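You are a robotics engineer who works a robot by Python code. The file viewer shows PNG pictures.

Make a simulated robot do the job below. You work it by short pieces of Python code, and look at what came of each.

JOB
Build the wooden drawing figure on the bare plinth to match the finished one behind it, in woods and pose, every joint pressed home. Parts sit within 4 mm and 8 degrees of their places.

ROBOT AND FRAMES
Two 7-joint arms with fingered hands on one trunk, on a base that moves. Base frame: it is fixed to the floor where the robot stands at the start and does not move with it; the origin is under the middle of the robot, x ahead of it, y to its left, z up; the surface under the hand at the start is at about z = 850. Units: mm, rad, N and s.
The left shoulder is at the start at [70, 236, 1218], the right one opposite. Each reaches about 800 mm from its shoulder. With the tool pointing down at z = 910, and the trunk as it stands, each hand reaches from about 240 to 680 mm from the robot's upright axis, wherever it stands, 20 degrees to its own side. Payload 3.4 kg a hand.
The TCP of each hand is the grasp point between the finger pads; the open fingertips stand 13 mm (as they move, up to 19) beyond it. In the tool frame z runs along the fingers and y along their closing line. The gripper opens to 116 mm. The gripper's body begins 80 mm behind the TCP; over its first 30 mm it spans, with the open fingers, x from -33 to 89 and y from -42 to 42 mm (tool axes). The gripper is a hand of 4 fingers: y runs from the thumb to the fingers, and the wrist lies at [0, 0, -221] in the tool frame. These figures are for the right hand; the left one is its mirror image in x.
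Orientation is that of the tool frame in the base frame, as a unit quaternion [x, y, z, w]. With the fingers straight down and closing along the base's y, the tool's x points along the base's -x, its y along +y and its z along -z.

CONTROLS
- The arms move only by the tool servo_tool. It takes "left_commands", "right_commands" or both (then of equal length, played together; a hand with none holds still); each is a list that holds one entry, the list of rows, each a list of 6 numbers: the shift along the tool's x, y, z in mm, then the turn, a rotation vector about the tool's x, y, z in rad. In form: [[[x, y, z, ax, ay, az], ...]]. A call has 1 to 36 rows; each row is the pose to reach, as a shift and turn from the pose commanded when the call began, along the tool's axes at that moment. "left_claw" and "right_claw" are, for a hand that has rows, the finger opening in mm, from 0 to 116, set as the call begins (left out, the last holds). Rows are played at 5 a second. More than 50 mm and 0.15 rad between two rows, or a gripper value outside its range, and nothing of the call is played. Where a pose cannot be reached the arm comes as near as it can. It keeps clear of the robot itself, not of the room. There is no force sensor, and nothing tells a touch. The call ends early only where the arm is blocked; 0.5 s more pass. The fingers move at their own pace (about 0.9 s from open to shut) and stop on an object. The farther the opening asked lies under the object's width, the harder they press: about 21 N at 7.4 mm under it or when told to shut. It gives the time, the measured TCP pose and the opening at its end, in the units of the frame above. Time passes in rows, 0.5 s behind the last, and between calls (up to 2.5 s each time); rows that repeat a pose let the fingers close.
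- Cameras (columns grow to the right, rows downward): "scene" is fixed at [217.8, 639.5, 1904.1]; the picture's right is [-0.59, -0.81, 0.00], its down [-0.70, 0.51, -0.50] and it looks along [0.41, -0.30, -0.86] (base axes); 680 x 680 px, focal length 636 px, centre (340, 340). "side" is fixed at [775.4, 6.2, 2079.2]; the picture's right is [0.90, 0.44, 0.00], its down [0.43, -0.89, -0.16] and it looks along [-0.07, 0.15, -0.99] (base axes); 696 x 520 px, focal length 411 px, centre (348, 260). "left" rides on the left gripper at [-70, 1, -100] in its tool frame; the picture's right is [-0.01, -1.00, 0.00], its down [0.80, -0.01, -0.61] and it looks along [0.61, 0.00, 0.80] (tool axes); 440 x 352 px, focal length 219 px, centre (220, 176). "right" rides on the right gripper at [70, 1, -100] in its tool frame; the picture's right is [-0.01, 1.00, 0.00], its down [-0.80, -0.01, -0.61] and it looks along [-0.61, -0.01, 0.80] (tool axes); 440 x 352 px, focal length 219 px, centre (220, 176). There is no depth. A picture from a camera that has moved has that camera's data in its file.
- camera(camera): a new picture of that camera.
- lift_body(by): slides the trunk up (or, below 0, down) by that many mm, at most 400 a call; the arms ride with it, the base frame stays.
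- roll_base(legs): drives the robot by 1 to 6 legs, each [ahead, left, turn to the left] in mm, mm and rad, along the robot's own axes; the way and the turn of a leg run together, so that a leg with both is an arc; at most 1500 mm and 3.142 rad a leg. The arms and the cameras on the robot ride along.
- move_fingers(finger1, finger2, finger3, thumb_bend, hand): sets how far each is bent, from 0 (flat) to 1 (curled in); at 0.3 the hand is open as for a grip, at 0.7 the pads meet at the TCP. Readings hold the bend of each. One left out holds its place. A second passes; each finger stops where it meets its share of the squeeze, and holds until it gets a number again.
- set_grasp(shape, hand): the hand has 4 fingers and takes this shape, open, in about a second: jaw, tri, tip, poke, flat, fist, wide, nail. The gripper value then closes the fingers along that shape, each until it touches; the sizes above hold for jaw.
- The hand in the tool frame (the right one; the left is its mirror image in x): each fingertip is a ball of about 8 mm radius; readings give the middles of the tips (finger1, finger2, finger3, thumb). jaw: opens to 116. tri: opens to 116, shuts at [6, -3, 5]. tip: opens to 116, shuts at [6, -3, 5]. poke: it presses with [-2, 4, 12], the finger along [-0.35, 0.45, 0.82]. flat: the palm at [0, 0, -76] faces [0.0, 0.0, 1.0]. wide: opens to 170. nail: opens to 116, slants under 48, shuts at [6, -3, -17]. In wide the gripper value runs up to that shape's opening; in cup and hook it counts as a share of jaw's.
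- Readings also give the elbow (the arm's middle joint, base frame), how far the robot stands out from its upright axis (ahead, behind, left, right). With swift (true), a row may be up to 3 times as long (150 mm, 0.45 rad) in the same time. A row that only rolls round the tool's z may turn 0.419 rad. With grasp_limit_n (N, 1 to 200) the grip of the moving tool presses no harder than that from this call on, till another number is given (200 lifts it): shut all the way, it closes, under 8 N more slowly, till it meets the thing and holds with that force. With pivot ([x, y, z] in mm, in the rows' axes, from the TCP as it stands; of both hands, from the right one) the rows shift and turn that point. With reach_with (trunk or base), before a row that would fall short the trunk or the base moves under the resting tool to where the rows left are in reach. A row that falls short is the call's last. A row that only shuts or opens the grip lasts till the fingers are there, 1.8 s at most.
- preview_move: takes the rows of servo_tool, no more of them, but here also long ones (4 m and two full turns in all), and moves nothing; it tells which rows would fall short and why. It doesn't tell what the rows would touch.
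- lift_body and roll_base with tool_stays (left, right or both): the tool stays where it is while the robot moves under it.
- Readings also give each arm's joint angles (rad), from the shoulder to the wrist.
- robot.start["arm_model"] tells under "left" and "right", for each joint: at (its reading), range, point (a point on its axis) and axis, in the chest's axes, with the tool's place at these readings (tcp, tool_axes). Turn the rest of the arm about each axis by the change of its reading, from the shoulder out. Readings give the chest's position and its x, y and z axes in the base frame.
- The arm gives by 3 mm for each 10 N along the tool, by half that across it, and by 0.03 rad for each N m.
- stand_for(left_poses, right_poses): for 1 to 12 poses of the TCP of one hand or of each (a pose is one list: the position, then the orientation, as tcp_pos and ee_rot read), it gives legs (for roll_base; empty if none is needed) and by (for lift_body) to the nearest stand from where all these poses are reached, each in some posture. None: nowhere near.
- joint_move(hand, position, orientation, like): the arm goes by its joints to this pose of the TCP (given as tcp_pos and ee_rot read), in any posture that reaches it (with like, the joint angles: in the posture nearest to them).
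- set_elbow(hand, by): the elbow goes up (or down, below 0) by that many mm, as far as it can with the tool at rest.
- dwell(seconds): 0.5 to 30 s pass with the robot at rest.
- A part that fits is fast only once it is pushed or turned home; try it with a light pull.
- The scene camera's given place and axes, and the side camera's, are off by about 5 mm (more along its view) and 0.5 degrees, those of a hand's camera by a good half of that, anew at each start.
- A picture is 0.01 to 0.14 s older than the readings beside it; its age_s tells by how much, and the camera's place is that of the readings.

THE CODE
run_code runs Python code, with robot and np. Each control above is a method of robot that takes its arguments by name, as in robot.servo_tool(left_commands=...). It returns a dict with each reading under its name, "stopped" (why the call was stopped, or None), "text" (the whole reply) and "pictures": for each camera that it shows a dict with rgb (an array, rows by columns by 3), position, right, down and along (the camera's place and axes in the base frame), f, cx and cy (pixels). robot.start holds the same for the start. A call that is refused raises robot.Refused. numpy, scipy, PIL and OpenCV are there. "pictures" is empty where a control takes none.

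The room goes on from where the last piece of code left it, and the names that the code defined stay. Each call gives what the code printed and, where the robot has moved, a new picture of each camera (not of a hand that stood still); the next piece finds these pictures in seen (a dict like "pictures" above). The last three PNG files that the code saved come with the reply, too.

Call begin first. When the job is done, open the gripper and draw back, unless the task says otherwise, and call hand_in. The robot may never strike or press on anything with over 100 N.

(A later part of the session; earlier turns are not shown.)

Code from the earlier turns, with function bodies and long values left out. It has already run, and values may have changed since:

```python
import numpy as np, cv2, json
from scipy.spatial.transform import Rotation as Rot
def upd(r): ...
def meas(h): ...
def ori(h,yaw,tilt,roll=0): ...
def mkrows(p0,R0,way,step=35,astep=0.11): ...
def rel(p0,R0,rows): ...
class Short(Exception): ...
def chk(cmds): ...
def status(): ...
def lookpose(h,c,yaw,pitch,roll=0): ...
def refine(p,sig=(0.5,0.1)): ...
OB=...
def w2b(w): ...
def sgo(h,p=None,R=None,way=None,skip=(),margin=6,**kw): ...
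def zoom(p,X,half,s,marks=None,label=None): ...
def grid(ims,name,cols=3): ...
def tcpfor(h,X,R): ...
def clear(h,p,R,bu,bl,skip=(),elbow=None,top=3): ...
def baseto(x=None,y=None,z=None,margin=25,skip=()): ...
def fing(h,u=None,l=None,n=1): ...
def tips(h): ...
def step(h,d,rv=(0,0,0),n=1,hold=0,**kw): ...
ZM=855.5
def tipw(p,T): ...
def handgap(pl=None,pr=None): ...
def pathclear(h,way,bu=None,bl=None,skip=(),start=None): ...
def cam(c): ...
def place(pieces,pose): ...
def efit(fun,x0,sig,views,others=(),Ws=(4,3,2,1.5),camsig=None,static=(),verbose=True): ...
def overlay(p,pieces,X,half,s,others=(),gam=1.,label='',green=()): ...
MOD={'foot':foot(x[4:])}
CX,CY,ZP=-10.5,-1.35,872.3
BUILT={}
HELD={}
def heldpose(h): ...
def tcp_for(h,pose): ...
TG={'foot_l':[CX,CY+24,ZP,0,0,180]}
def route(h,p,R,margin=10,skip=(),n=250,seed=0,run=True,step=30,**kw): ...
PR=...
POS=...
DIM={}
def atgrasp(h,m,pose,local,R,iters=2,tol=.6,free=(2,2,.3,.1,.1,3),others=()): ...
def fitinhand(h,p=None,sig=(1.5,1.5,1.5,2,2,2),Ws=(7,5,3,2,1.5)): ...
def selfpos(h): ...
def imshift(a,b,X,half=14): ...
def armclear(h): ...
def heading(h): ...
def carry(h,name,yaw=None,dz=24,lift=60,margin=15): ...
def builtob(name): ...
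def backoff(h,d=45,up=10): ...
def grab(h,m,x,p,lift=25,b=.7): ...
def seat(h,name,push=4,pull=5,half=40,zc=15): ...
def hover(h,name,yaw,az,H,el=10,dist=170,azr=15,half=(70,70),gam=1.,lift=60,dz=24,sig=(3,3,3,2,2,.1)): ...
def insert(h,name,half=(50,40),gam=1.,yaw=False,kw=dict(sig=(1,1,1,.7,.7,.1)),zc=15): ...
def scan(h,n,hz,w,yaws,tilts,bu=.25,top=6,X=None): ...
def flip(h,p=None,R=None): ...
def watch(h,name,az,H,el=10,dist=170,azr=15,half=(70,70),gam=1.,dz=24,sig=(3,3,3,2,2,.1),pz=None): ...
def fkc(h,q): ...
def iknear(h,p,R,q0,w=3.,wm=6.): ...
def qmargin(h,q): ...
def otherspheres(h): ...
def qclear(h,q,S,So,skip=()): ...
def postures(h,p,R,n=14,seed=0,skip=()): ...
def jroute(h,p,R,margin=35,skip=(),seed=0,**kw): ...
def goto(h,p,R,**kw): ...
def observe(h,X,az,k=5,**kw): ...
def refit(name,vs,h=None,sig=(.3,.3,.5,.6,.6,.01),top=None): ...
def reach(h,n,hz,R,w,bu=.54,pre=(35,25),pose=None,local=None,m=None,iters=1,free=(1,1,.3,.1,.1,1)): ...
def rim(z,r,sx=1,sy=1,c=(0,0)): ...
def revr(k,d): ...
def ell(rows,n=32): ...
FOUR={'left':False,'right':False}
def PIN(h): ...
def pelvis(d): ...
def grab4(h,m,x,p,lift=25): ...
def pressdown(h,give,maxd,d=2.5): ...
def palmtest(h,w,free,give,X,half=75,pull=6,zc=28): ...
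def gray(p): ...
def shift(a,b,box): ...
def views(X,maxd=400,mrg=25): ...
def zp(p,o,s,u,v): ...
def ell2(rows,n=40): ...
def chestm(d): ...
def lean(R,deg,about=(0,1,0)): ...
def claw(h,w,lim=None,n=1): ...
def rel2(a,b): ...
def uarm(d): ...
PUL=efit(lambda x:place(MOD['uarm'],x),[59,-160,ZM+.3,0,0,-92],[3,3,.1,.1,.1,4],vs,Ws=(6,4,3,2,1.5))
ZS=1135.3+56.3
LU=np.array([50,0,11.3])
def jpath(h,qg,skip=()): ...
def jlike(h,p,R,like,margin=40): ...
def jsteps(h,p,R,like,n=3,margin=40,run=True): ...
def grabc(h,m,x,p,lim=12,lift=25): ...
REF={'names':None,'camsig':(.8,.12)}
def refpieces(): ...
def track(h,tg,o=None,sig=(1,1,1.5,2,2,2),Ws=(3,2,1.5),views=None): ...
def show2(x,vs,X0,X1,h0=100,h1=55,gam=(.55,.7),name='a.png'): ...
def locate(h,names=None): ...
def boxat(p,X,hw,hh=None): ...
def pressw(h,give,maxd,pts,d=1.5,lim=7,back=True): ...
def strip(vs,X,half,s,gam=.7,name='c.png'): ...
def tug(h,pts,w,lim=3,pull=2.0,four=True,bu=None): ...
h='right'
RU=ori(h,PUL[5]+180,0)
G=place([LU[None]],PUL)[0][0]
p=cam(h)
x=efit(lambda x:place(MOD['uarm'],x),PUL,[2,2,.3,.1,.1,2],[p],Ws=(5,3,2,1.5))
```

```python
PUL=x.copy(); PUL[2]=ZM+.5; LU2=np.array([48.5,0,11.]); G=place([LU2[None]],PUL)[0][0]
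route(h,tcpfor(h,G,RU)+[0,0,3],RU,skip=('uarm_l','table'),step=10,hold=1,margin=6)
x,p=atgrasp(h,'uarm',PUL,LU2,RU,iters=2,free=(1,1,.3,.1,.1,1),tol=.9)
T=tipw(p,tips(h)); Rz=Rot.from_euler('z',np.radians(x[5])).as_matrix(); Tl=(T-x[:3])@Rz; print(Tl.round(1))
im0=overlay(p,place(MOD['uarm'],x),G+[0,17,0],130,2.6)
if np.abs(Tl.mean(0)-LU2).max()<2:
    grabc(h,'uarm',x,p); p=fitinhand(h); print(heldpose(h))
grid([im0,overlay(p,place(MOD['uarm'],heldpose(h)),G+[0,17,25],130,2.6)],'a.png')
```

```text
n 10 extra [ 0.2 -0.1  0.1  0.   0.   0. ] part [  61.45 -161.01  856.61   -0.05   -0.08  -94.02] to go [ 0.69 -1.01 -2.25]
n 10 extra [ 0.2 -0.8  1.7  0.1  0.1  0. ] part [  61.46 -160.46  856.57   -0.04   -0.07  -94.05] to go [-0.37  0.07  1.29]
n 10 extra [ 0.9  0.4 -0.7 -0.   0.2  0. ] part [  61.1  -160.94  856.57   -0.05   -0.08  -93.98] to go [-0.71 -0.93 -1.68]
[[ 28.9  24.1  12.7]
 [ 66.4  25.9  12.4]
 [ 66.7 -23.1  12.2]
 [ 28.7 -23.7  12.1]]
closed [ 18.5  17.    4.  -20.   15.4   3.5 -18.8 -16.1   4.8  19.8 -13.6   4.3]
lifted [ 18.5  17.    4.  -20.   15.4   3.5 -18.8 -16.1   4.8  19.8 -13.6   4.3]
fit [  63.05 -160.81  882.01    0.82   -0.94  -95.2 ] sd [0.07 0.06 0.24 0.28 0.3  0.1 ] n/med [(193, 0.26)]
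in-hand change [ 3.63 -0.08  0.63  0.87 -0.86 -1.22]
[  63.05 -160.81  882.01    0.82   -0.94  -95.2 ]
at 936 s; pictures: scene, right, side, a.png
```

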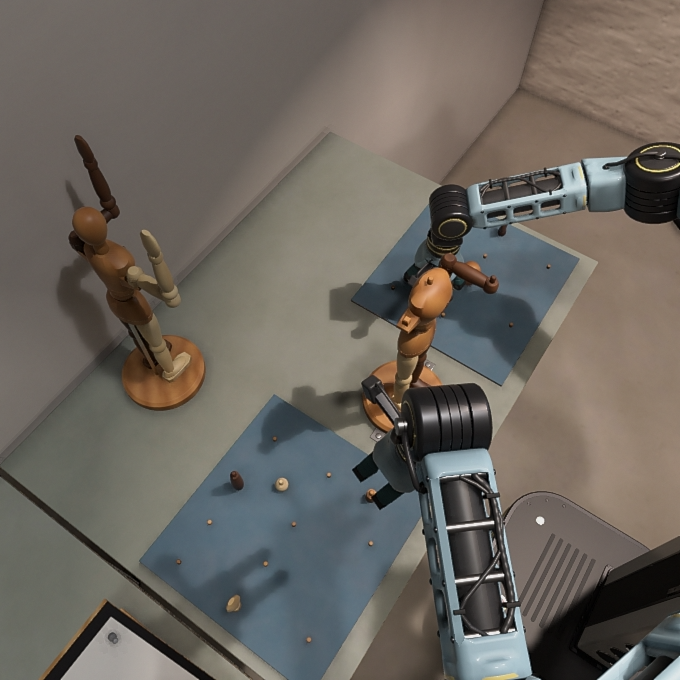

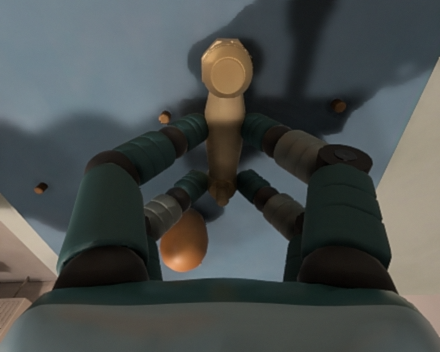

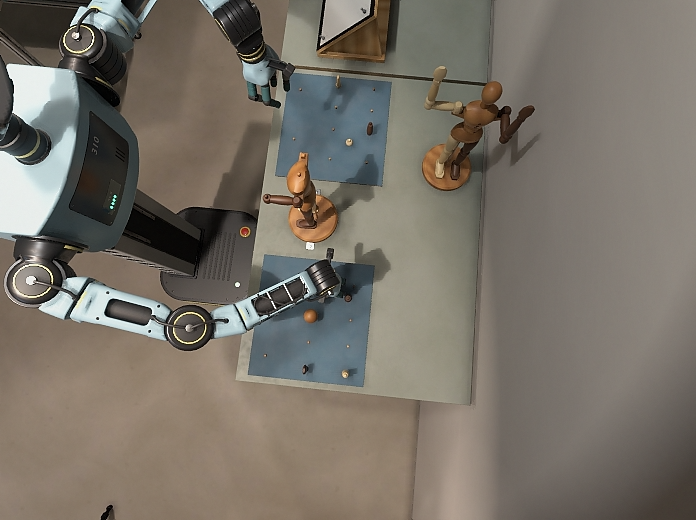

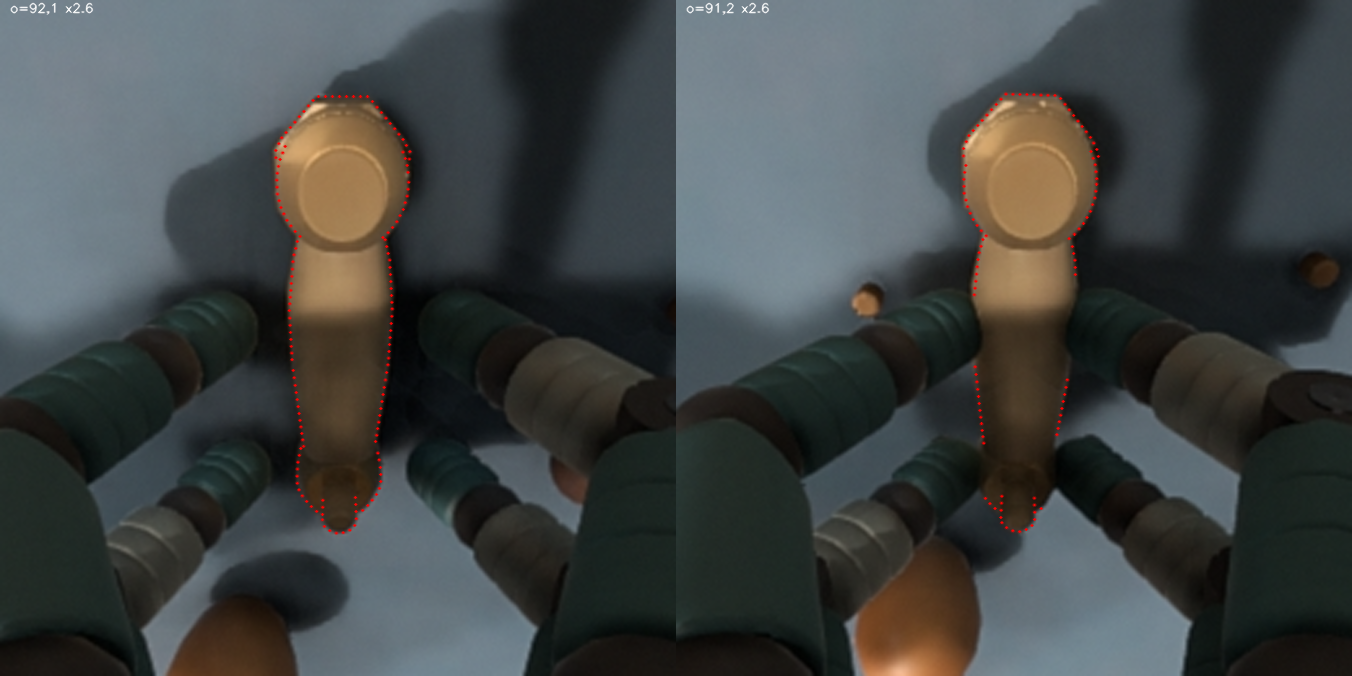

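```python
OB.pop('uarm_l')
step(h,(0,-10,90),n=4)
sgo(h,way=[(np.array([20,-250,1090.]),ori(h,130,0)),(np.array([0,-250,1180.]),ori(h,200,0))],margin=25)
baseto(-530,100,1420)
pT,RTt=tcp_for(h,np.add(TG['uarm_l'],[0,0,26,0,0,0])); print(pT,meas(h)[0])
way=[(np.array([-10,0,1292.]),ori(h,240,0)),(np.array([pT[0],pT[1]+5,1285.]),RTt),(pT+[0,0,15],RTt),(pT,RTt)]
print(pathclear(h,way)); sgo(h,way=way,step=25,hold=1)
status(); print(heldpose(h))
```

```text
[  -8.85  101.5  1235.17] [  -8.65  -87.52 1289.3 ]
[(31.0, 'B_shpeg_l'), (34.3, 'B_brk'), (44.5, 'B_chest_a')]
base [-529.79   99.29] -0.0 chest z 1418.7
left [-111.34  379.15 1270.3 ] q [1.6, 1.33, -1.356, 2.169, 1.628, -1.618, 2.068] elbow [-369.  595. 1426.] w 29.6
right [  -8.53   99.95 1233.6 ] q [1.578, 0.188, -1.452, 1.265, 1.532, -1.656, -2.093] elbow [-188. -162. 1421.] w 14.9
[ -10.3    52.54 1215.9     0.15   -0.22   89.89]
at 949 s; pictures: scene, right, left, side
```

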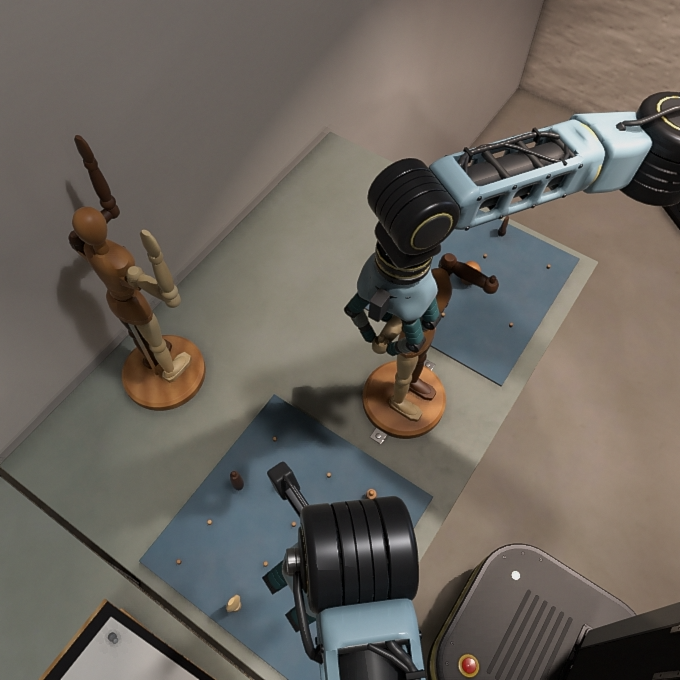

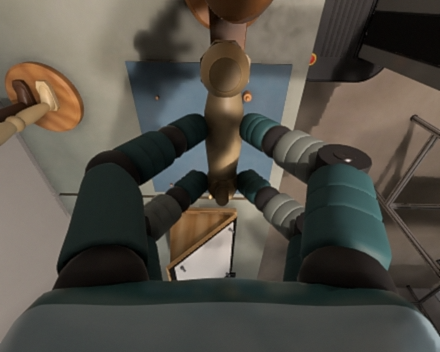

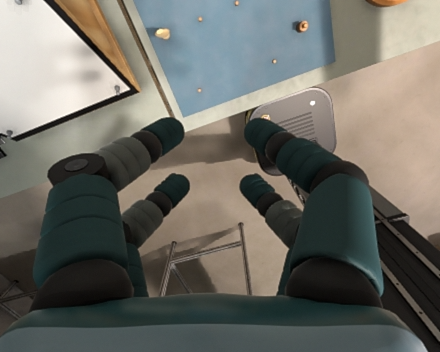

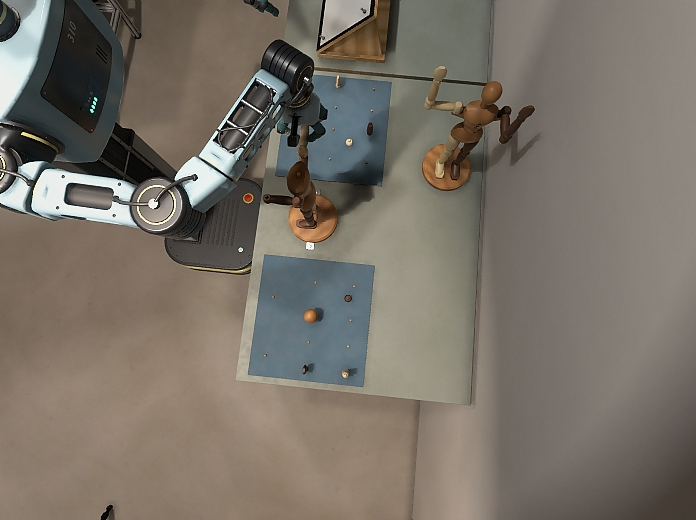

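```python
X=np.array(TG['uarm_l'][:3])
OB['tmp']=((CX,CY+55,1226),(CX,CY+121,1226),14);OB['tmp2']=((CX,CY+55,1202),(CX,CY+121,1202),14)
upd(robot.set_grasp(shape='jaw',hand='left'))
def levelpose(o,X,az,dist=175,dz=8,pitch=22,side=0):
    a=np.radians(az); hd=np.array([np.cos(a),np.sin(a),0]); lf=np.array([-hd[1],hd[0],0])
    return lookpose(o,np.asarray(X,float)-hd*dist+lf*side+[0,0,dz],az,pitch)
for az in(-15,-25,-35):
    pO,RO=levelpose('left',X,az,side=10); ps=postures('left',pO,RO,n=10)
    print(az,pO.round(),clear('left',pO,RO,.3,.3),round(handgap(pl=(pO,RO))),[(round(o[0],2),o[1].round(1).tolist(),round(o[2])) for o in ps[:2]])
pO,RO=levelpose('left',X,-25,side=10)
goto('left',pO-RO[:,2]*50,RO,margin=20); sgo('left',pO,RO,margin=8,hold=1); status()
```

```text
-15 [ -66.   78. 1158.] [(28.9, 'tmp2'), (31.0, 'B_chest_a'), (35.3, 'B_chest_c')] 45 [(np.float64(0.7), [0.1, 0.3, -1.1, 1.7, 1.4, 0.9, 0.3], 29), (np.float64(0.69), [0.2, 0.3, -1.2, 1.7, 1.5, 1.0, 0.3], 29)]
-25 [ -61.   88. 1158.] [(21.3, 'tmp2'), (37.7, 'B_chest_a'), (38.0, 'tmp')] 43 [(np.float64(0.7), [0.2, 0.5, -1.1, 1.8, 1.4, 0.8, 0.5], 21), (np.float64(0.69), [0.3, 0.5, -1.2, 1.8, 1.4, 0.8, 0.5], 21)]
-35 [ -55.   96. 1158.] [(17.2, 'tmp2'), (35.1, 'tmp'), (44.5, 'B_chest_a')] 44 [(np.float64(0.7), [0.3, 0.6, -1.1, 1.8, 1.2, 0.7, 0.8], 17), (np.float64(0.7), [0.3, 0.6, -1.1, 1.8, 1.3, 0.7, 0.8], 17)]
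  straight: left hand would fall short: row 13 (row 13: the arm can't take that pose from this posture; short by
refused it found no way there; nothing moved
refused it found no way there; nothing moved
refused it found no way there; nothing moved
refused it found no way there; nothing moved
refused it found no way there; nothing moved
refused it found no way there; nothing moved
refused it found no way there; nothing moved
refused it found no way there; nothing moved
refused it found no way there; nothing moved
refused it found no way there; nothing moved
refused it found no way there; nothing moved
refused it found no way there; nothing moved
refused it found no way there; nothing moved
refused it found no way there; nothing moved
refused it found no way there; nothing moved
refused it found no way there; nothing moved
refused it found no way there; nothing moved
refused it found no way there; nothing moved
Traceback (most recent call last):
  File "code163", line 12, in <module>
    goto('left',pO-RO[:,2]*50,RO,margin=20); sgo('left',pO,RO,margin=8,hold=1); status()
    ~~~~^^^^^^^^^^^^^^^^^^^^^^^^^^^^^^^^^^^
Short: no joint route
at 950 s; pictures: scene, left, side
```

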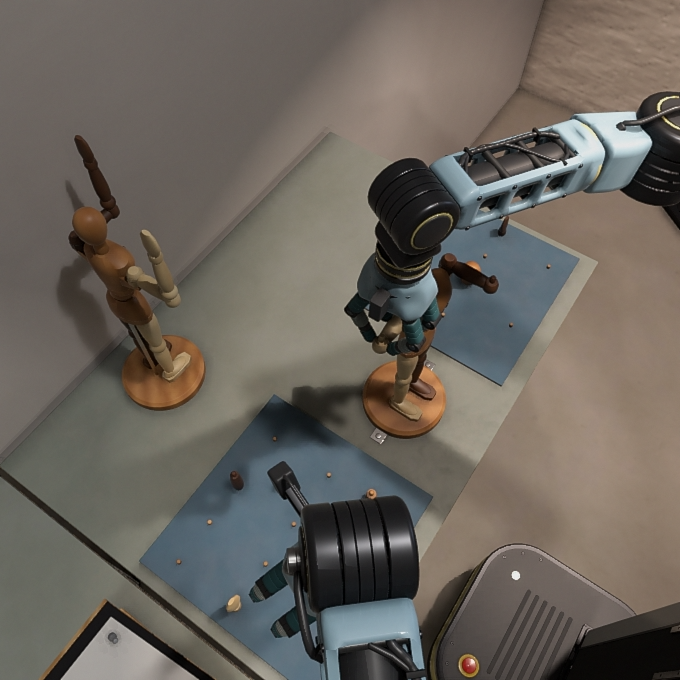

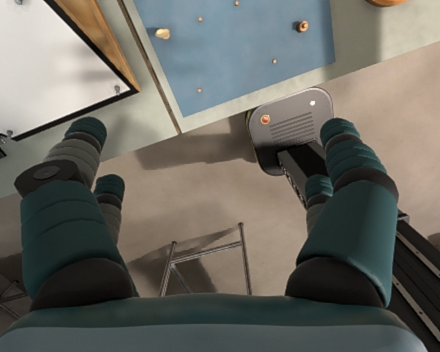

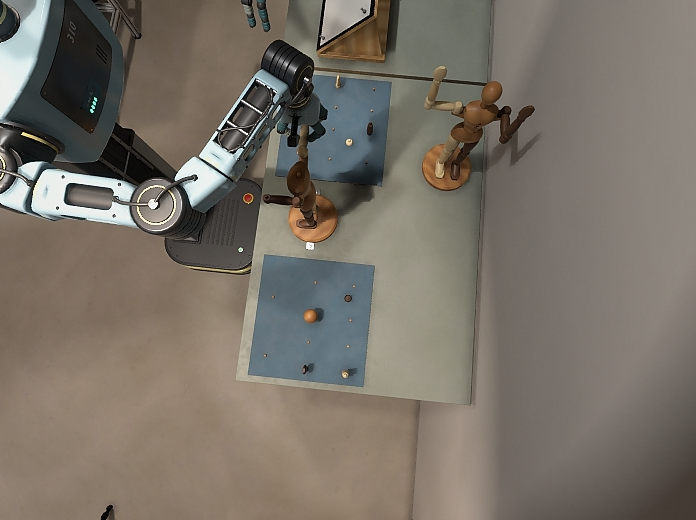

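```python
def tryway(h,way):
    p0,R0=meas(h)
    try: chk({h+'_commands':[rel(p0,R0,mkrows(p0,R0,way,60,.2)[:36])]}); return 'ok'
    except Short as ex: return str(ex)[:160]
for az in(-30,-40,-50):
    pO,RO=levelpose('left',X,az,side=0,dist=180)
    way=[(np.array([-60,300,1200.]),ori('left',-45,60)),(np.array([-75,200,1160.]),ori('left',-45,100)),(pO,RO)]
    print(az,pO.round(),pathclear('left',way),tryway('left',way))
```

```text
-30 [ -67.   86. 1158.] [(19.2, 'tmp2'), (36.5, 'tmp'), (41.1, 'other')] ok
-40 [ -61.   95. 1158.] [(14.4, 'tmp2'), (33.2, 'tmp'), (41.8, 'other')] ok
-50 [ -53.  103. 1158.] [(14.3, 'tmp2'), (33.1, 'tmp'), (42.4, 'other')] ok
at 950 s; pictures: scene, side
```

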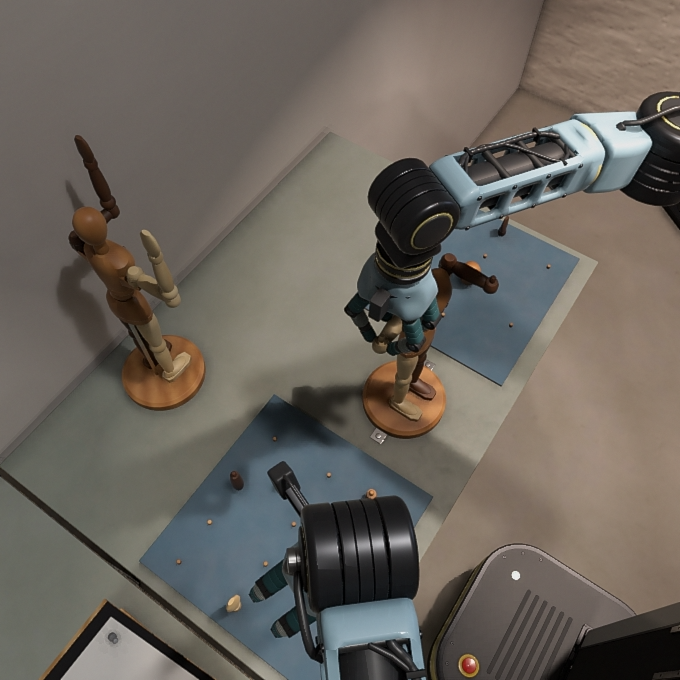

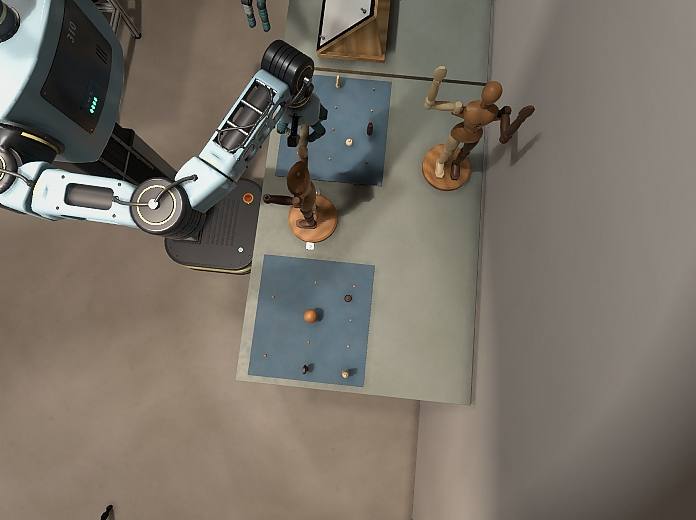

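```python
pO,RO=levelpose('left',X,-30,side=0,dist=180)
sgo('left',way=[(np.array([-60,300,1200.]),ori('left',-45,60)),(np.array([-80,200,1155.]),ori('left',-45,100)),(pO,RO)],margin=10,hold=1); status()
REF['names']=['chest','pelvis','uarm_d']
x,e,vs=track(h,TG['uarm_l'],Ws=(6,4,3,2,1.5),sig=(1.5,1.5,1.5,.5,.5,.5)); print(e,[v['extra'].round(1) for v in vs],REF['off'])
show2(x,vs,X+[0,0,15],X+[0,5,5],100,80,gam=(.7,.8))
```

```text
base [-529.7    99.25] -0.0 chest z 1414.2
left [ -67.48   85.64 1160.2 ] q [-0.234, 0.178, -0.602, 1.822, 0.318, 0.325, 1.251] elbow [-503.  369. 1142.] w 115.9
right [  -8.66   99.89 1233.7 ] q [1.599, 0.185, -1.473, 1.258, 1.559, -1.648, -2.096] elbow [-186. -160. 1423.] w 14.9
[ 1.06 -0.13 21.81  3.32 -0.68  0.48] [array([-0.7,  0.2,  3.2, -0. , -0. ,  0. ]), array([0.3, 0.2, 0.1, 0.1, 0. , 0.1])] [ 0.67  2.17 -2.34]
at 955 s; pictures: scene, left, side, a.png
```

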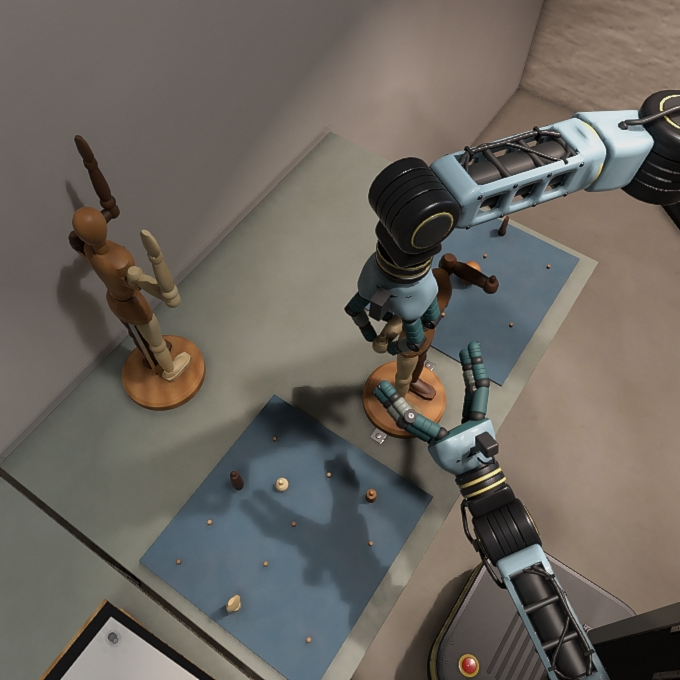

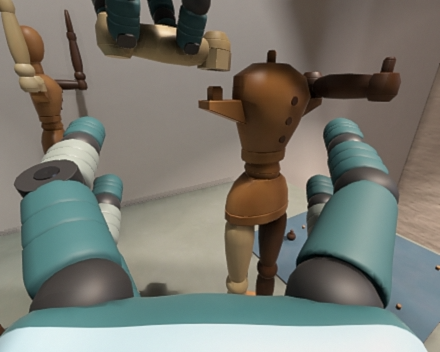

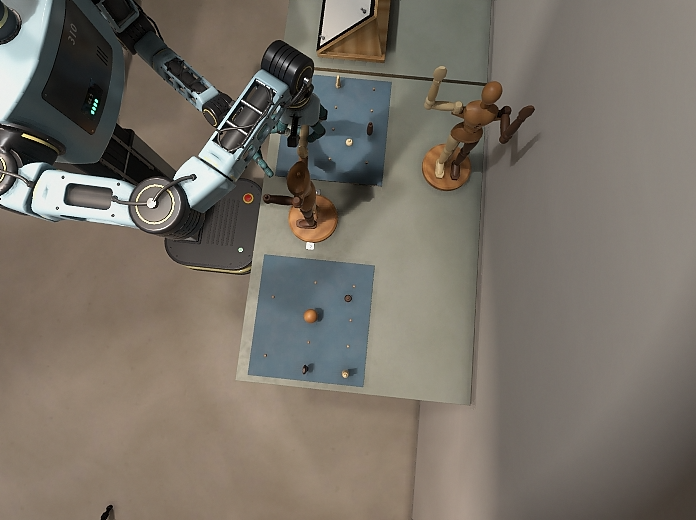

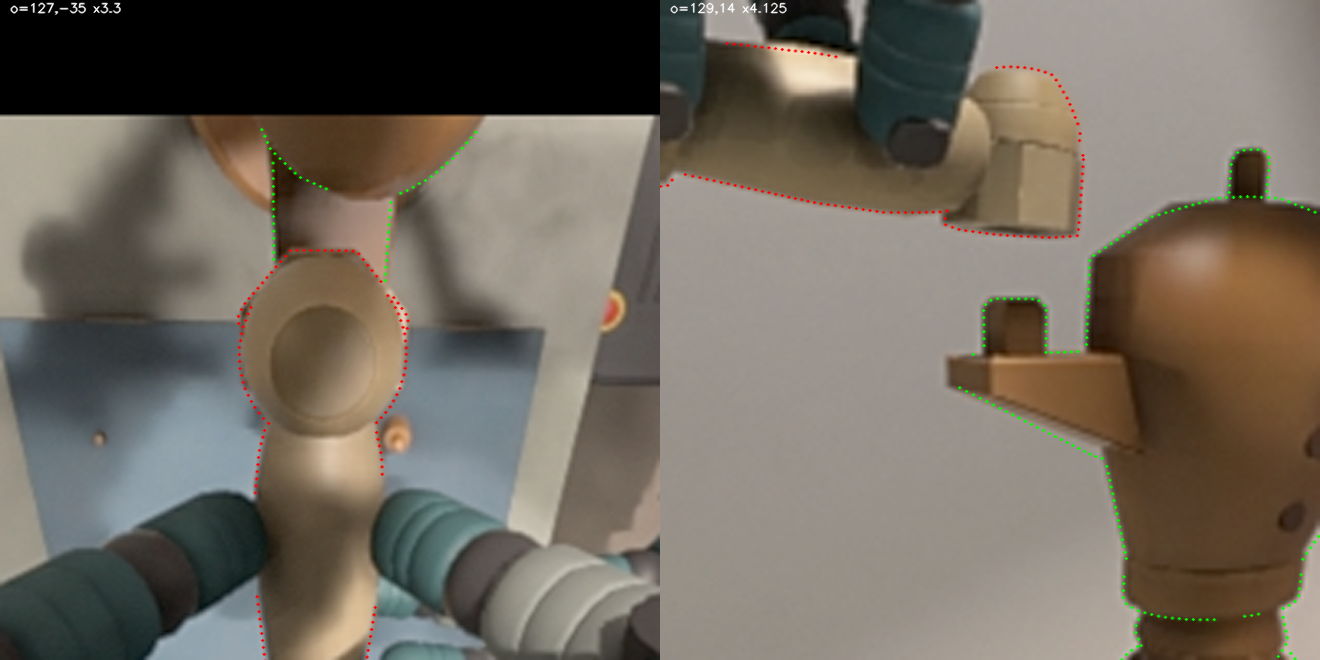

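```python
def settle(h,name,dz=14.5,n=5,tol=.55,atol=1.,yaw=True,rot=True,**kw):
    tg=TG[name]
    for it in range(n):
        x,e,vs=track(h,tg,Ws=(5,3,2,1.5),**kw); print('align',e,REF['off'])
        d=np.r_[-e[:2],dz-e[2]]; rv=-np.array([e[3],e[4],e[5] if yaw else 0])*(1 if rot else 0)
        if np.abs(d[:2]).max()<tol and abs(d[2])<1.2 and np.abs(rv).max()<atol: return x,e,vs,True
        if it==n-1: break
        rv=np.clip(rv,-5,5)*(np.abs(rv)>.5*atol); arm=x[:3]-REF['off']-meas(h)[0]
        step(h,d-np.cross(np.radians(rv),arm),rv,n=max(1,int(np.abs(d).max()/8)),hold=1)
    return x,e,vs,np.abs(e[:2]).max()<.8
def sink(h,name,e,to=0,**kw):
    cz=e[2]
    while cz>to:
        d=min(2,cz-to+.01); lat=-.6*e[:2]*(np.abs(e[:2])>.35)*(e[2]>8); step(h,(lat[0],lat[1],-d),hold=1); cz-=d
        x,e,vs=track(h,TG[name],Ws=(4,2.5,1.5),**kw); print('cmd %.1f'%cz,e)
        if e[2]-cz>2.8: print('LAG'); break
    return x,e,vs
KW=dict(sig=(1.2,1.2,1.2,.4,.4,.4))
x,e,vs,ok=settle(h,'uarm_l',**KW)
if ok: x,e,vs=sink(h,'uarm_l',e,to=-1,**KW)
show2(x,vs,X+[0,0,15],X+[0,15,5],100,80,gam=(.7,.8))
```

```text
align [ 1.06 -0.14 21.72  3.45 -0.79  0.48] [ 0.65  2.18 -2.48]
align [-0.47 -0.76 14.32  0.14 -0.04  0.25] [-0.29  1.73  0.44]
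align [-0.32  0.25 14.47  0.23 -0.35  0.11] [ 1.07  0.71 -0.74]
cmd 12.5 [-0.43  0.36 11.91  0.02 -0.69  0.14]
cmd 10.5 [ 0.   -0.18 10.51  0.1  -0.23  0.2 ]
cmd 8.5 [-0.15  0.21  8.69 -0.04  0.1   0.12]
cmd 6.5 [-0.33  0.18  6.83 -0.15  0.33 -0.07]
cmd 4.5 [-0.16 -0.42  4.38  0.14  0.21  0.15]
cmd 2.5 [-0.12 -0.07  2.83  0.06  0.04  0.  ]
cmd 0.5 [-0.35 -0.56  0.33  0.18  0.36 -0.01]
cmd -1.0 [-0.12  0.58 -0.38 -0.16  0.25  0.08]
at 962 s; pictures: scene, right, side, a.png
```

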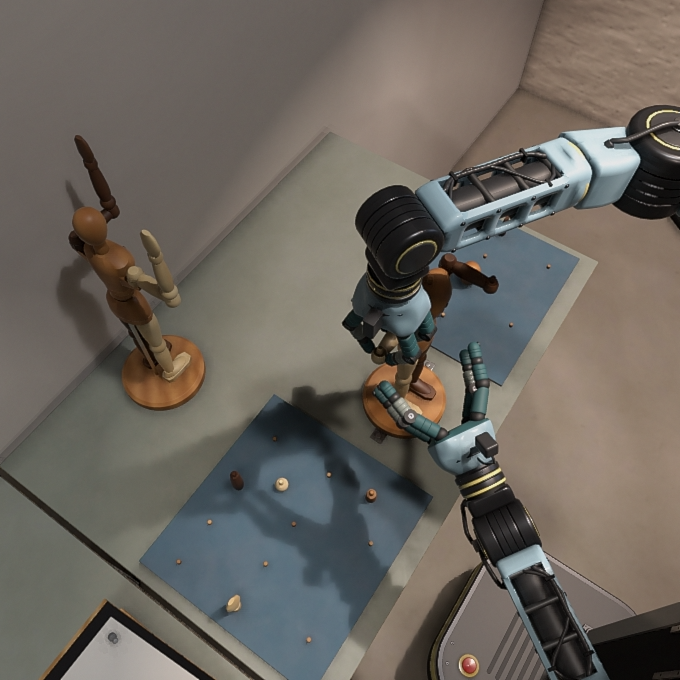

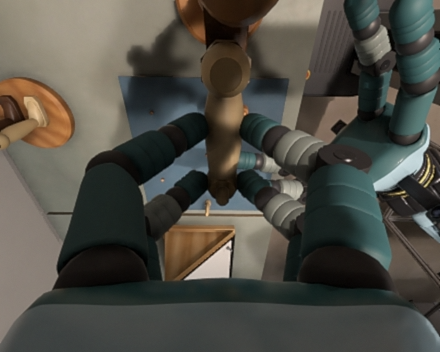

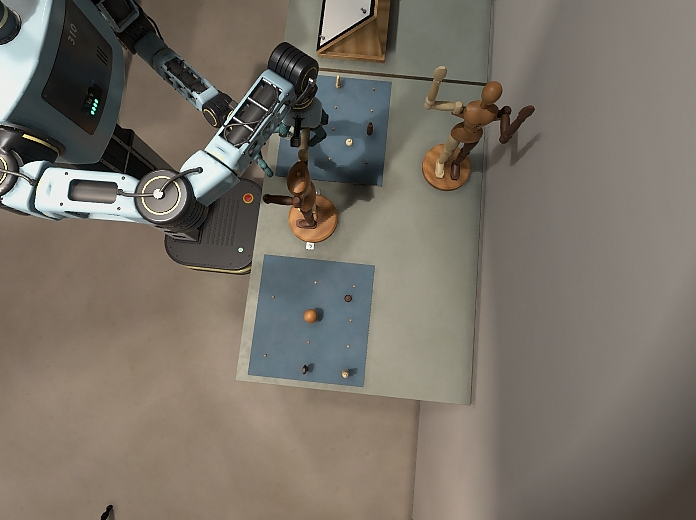

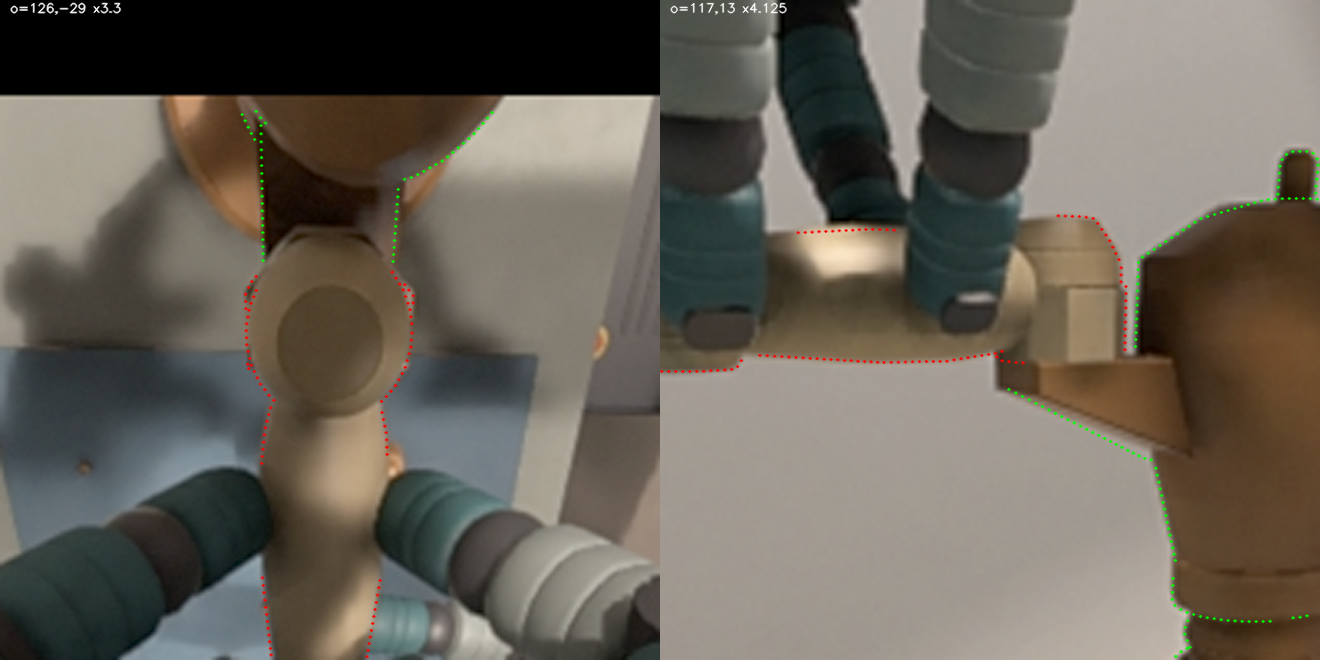

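```python
step(h,(0,0,-1),hold=1); claw(h,22,n=2); claw(h,31,200,n=2)
x,e,vs=track(h,TG['uarm_l'],Ws=(7,5,3,2,1.5),sig=(1,1,1.5,4,2,2)); print('released',e)
HELD.pop(h); BUILT['uarm_l']=('uarm',np.array(TG['uarm_l'],float)); OB.pop('tmp'); OB.pop('tmp2'); OB.pop('B_shpeg_l')
OB['B_uarm_l']=((CX,CY+55.4,ZS+11),(CX,CY+121.4,ZS+11),12.5); OB['B_uarm_l_peg']=((CX,CY+121.4,ZS+20),(CX,CY+121.4,ZS+27),4)
step(h,(0,0,34),n=4,hold=1); fing(h,.7,w2b(34)); print(tips(h).ravel())
REF['names']=['chest','pelvis','uarm_d','uarm_l']
def overtop(h,P,pair=(0,3),n=3,tol=.9):
    for it in range(n+1):
        p=locate(h); T=tipw(p,tips(h)); m=T[list(pair)].mean(0); d=np.asarray(P)-m; print('tips',m,d)
        if np.abs(d).max()<tol or it==n: break
        step(h,d,n=max(1,int(np.abs(d).max()/10)),hold=1)
    return p
p=overtop(h,X+[0,0,24.1+7.8+4]); b=cam('left')
grid([overlay(p,place(MOD['uarm'],BUILT['uarm_l'][1]),X+[0,10,20],110,3,gam=.7),zoom(b,X+[0,10,0],110,3)],'a.png')
```

```text
released [-0.8  -0.21  0.22 -0.12  0.39  0.14]
[ 18.8  11.4   5.6 -18.5  24.7   5.  -18.6 -25.6   4.2  17.5  -8.8   5.1]
tips [ -10.14   82.87 1236.4 ] [ -0.46 -28.82  -8.9 ]
tips [  -7.39   54.41 1225.38] [-3.21 -0.36  2.12]
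tips [ -12.48   52.23 1229.81] [ 1.88  1.82 -2.31]
tips [  -9.96   55.39 1227.57] [-0.64 -1.34 -0.07]
at 970 s; pictures: scene, right, side, a.png
```

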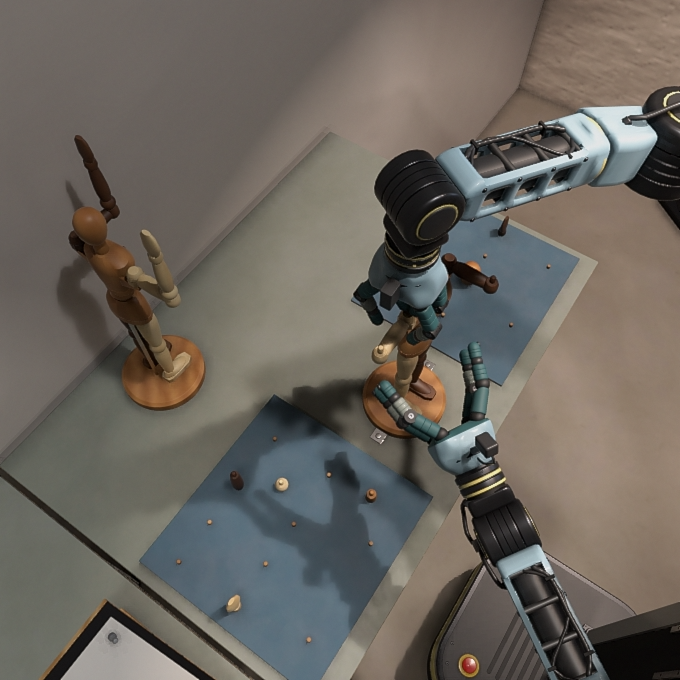

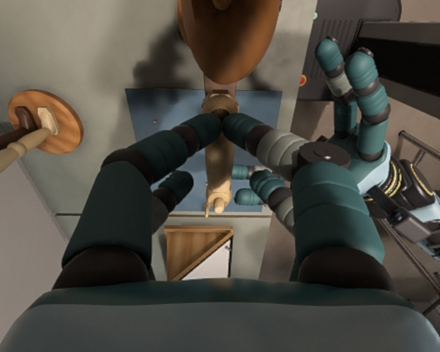

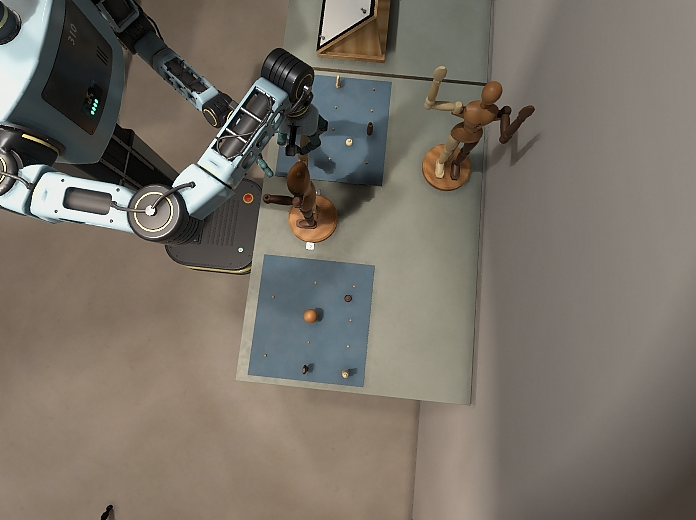

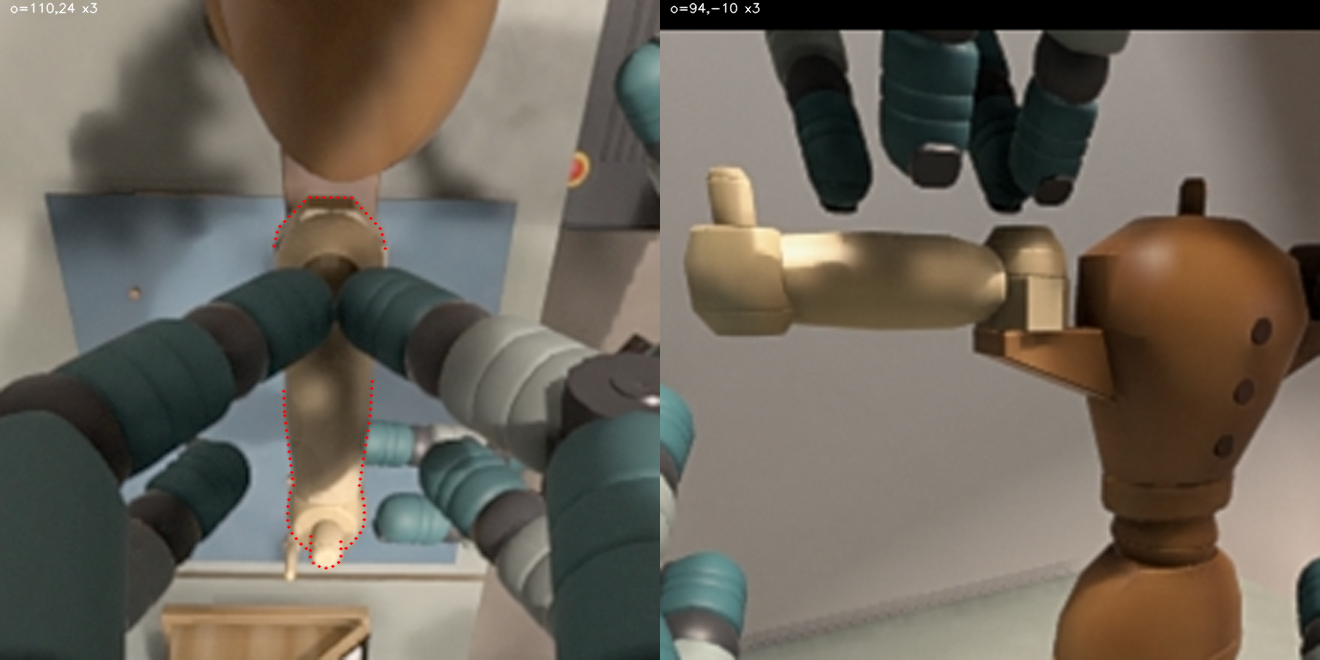

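```python
vs=pressw(h,7.6,18,[X+[0,0,0],X+[0,66,12],[CX-10,CY,1135],[CX-15,CY+25,1078]])
strip(vs,X+[0,10,-30],110,2.3,gam=1,name='b.png')
claw(h,31,n=2); step(h,(0,30,0),n=3,hold=1)
p=overtop(h,X+[0,48,20],pair=(0,1,2,3),n=1); p=overtop(h,X+[0,48,11],pair=(0,1,2,3),n=1)
vs=tug(h,[X+[0,-3,18],X+[0,66,26],X+[-9,-3,-8]],31)
strip(vs,X+[0,25,5],85,3.5,gam=1)
```

```text
1.5 give 0.1 (-0.13, -0.06) (-0.38, 0.9) (-0.01, -0.01) (-0.0, -0.01) tips 0.0
3.0 give 0.9 (-0.21, -0.1) (-0.24, 1.84) (-0.05, -0.05) (-0.05, -0.04) tips 0.0
4.5 give 0.4 (-0.24, -0.12) (0.83, 4.29) (-0.03, -0.05) (-0.06, 0.01) tips 0.0
6.0 give 1.6 (-0.14, -0.07) (1.09, 4.48) (0.1, -0.05) (0.03, 0.02) tips 0.0
7.5 give 1.1 (-0.6, -0.06) (0.95, 4.13) (-0.12, -0.06) (-0.13, -0.06) tips 1.6
9.0 give 2.2 (-1.1, -0.07) (1.9, 5.52) (-0.43, -0.13) (-0.38, -0.15) tips 2.0
10.5 give 3.1 (-2.8, 0.84) (1.73, 6.67) (-1.5, 0.39) (-1.25, 0.3) tips 4.1
12.0 give 5.4 (-1.73, -0.05) (0.76, 3.5) (-0.68, 0.01) (-0.66, 0.16) tips 1.7
13.5 give 6.6 (-1.91, 0.1) (0.81, 4.88) (-0.89, -0.02) (-0.82, 0.1) tips 1.5
15.0 give 8.8 (-1.44, 0.48) (1.67, 6.3) (-0.89, 0.08) (-0.68, -0.06) tips 2.1
after (-0.22, 0.28, 0.992) (-1.83, 0.08, 0.995) (-0.06, 0.11, 0.997) (-0.11, 0.08, 0.995)
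tips [ -10.78  104.74 1226.84] [  0.18  -2.69 -15.24]
tips [  -9.12  102.22 1212.69] [-1.48 -0.17 -1.09]
tips [  -9.12  102.23 1212.67] [ -1.48  -0.18 -10.07]
tips [ -11.99  100.76 1203.12] [ 1.39  1.29 -0.52]
grip [ 13.8  12.8 -19.9 -19.6]
pull 0.2 (0.13, -0.1, 0.969) (0.34, -0.86, 0.936) (0.07, 0.1, 1.0)
at 987 s; pictures: scene, right, side, b.png, c.png
```

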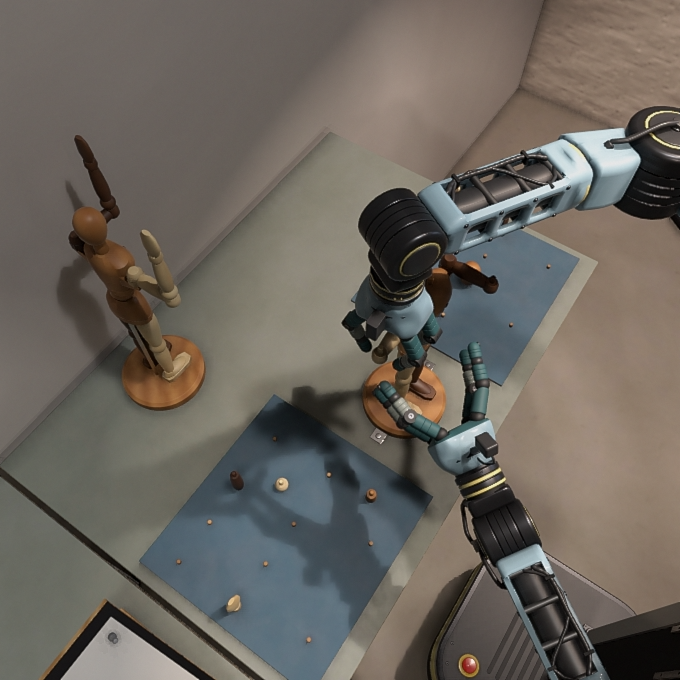

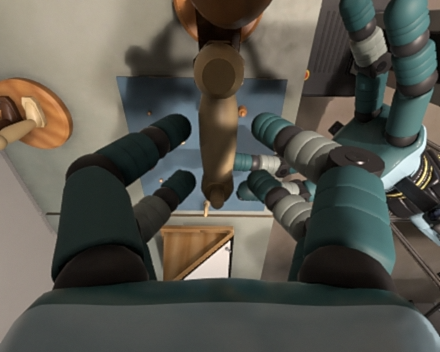

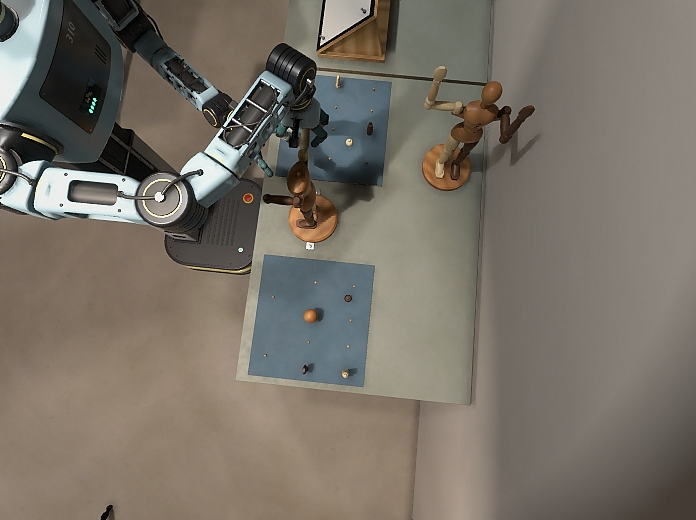

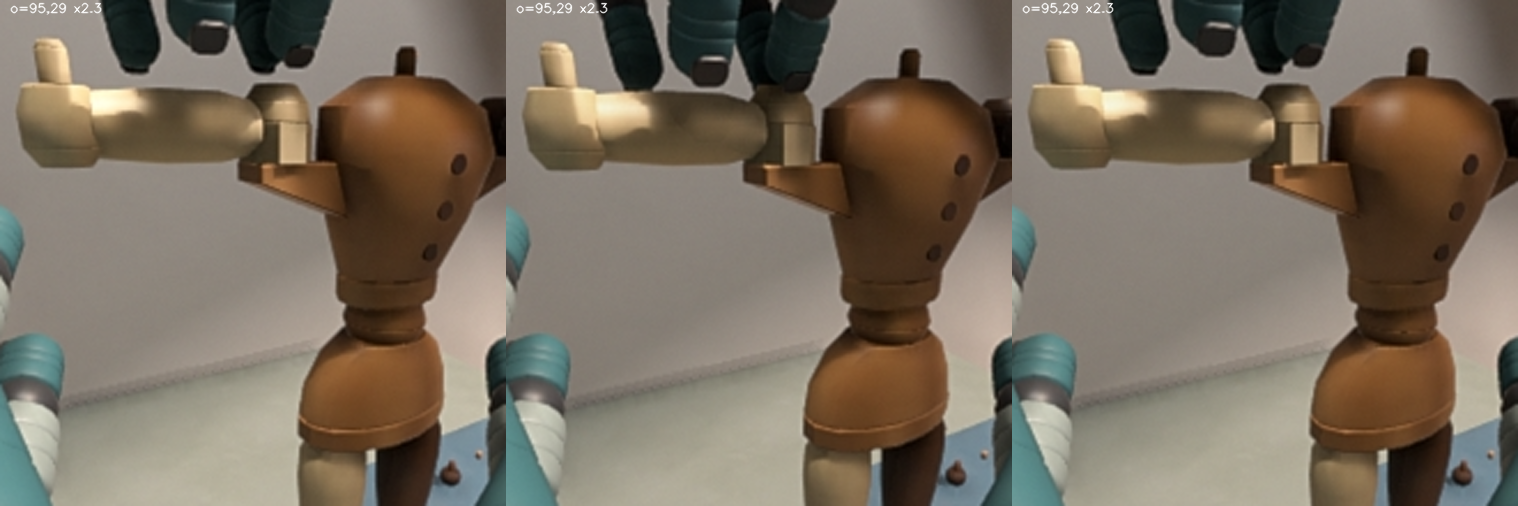

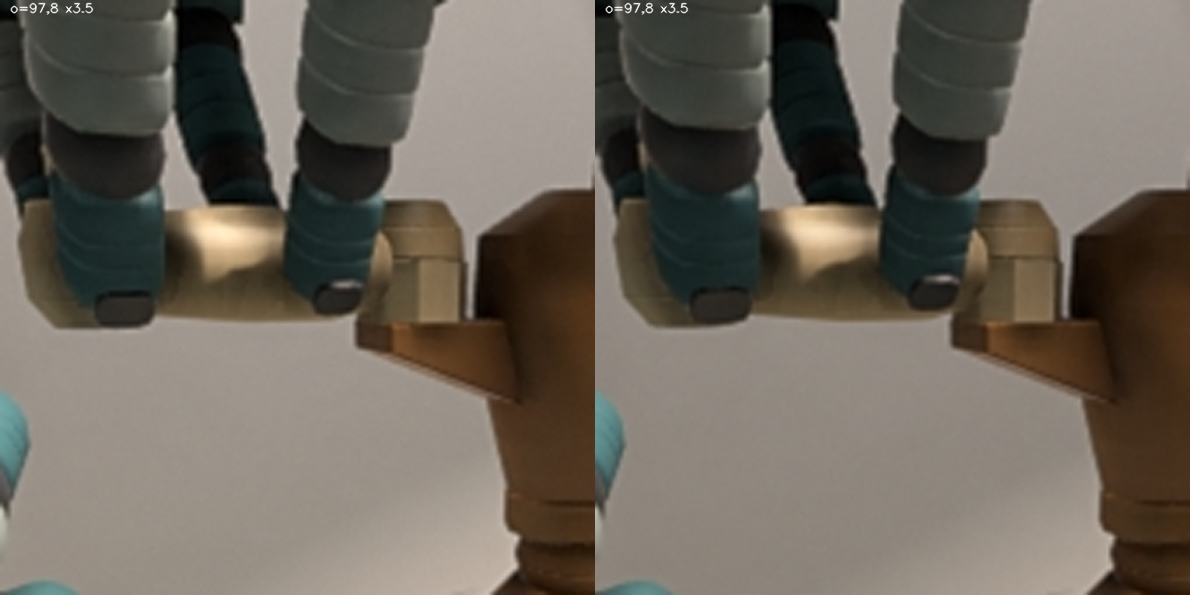

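```python
step(h,(0,0,85),n=4); FOUR['right']=False
sgo('right',way=[(np.array([-20,-20,1300.]),ori(h,215,0)),(np.array([-40,-150,1300.]),ori(h,130,0)),(np.array([-40,-170,1300.]),ori(h,50,10))],margin=20)
h='left'; step(h,(-25,70,-20),n=3)
print(POS['neck'],DIM['neck'].round(1),DIM['head'].round(1),DIM['elbow'].round(1),DIM['fore'].round(1),PR)
sgo(h,way=[(np.array([-80,220,1110.]),ori(h,-45,80)),(np.array([-60,230,1090.]),ori(h,-45,20))],margin=20)
baseto(-530,10,1360); status()
```

```text
Traceback (most recent call last):
  File "code169", line 3, in <module>
    sgo('right',way=[(np.array([-20,-20,1300.]),ori(h,215,0)),(np.array([-40,-150,1300.]),ori(h,130,0)),(np.array([-40,-170,1300.]),ori(h,50,10))],margin=20)
    ~~~^^^^^^^^^^^^^^^^^^^^^^^^^^^^^^^^^^^^^^^^^^^^^^^^^^^^^^^^^^^^^^^^^^^^^^^^^^^^^^^^^^^^^^^^^^^^^^^^^^^^^^^^^^^^^^^^^^^^^^^^^^^^^^^^^^^^^^^^^^^^^^^^^^^^^^
  File "code22", line 57, in sgo
    return go(h,way=way,**kw)
  File "code15", line 9, in go
    if pre: chk({h+'_commands':[rel(p0,R0,mkrows(p0,R0,way,60,.2)[:36])]})
            ~~~^^^^^^^^^^^^^^^^^^^^^^^^^^^^^^^^^^^^^^^^^^^^^^^^^^^^^^^^^^^
  File "code15", line 5, in chk
    if 'short' in t: raise Short(t.split('fingertips')[0])
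                     ^^^^^^^^^^^^^^^^^^^^^^^^^^^^^^^^^^^^^
Short: right hand would fall short: row 17, 18, 19, 20, 21 (row 17: joint 7 at its end (1 is at the shoulder); short by 1.0 mm and 2.513 rad; another posture of the arm reaches the last pose; with reach_with the robot looks for a place from which the rows are in reach)
right
at 988 s; pictures: scene, right, side
```

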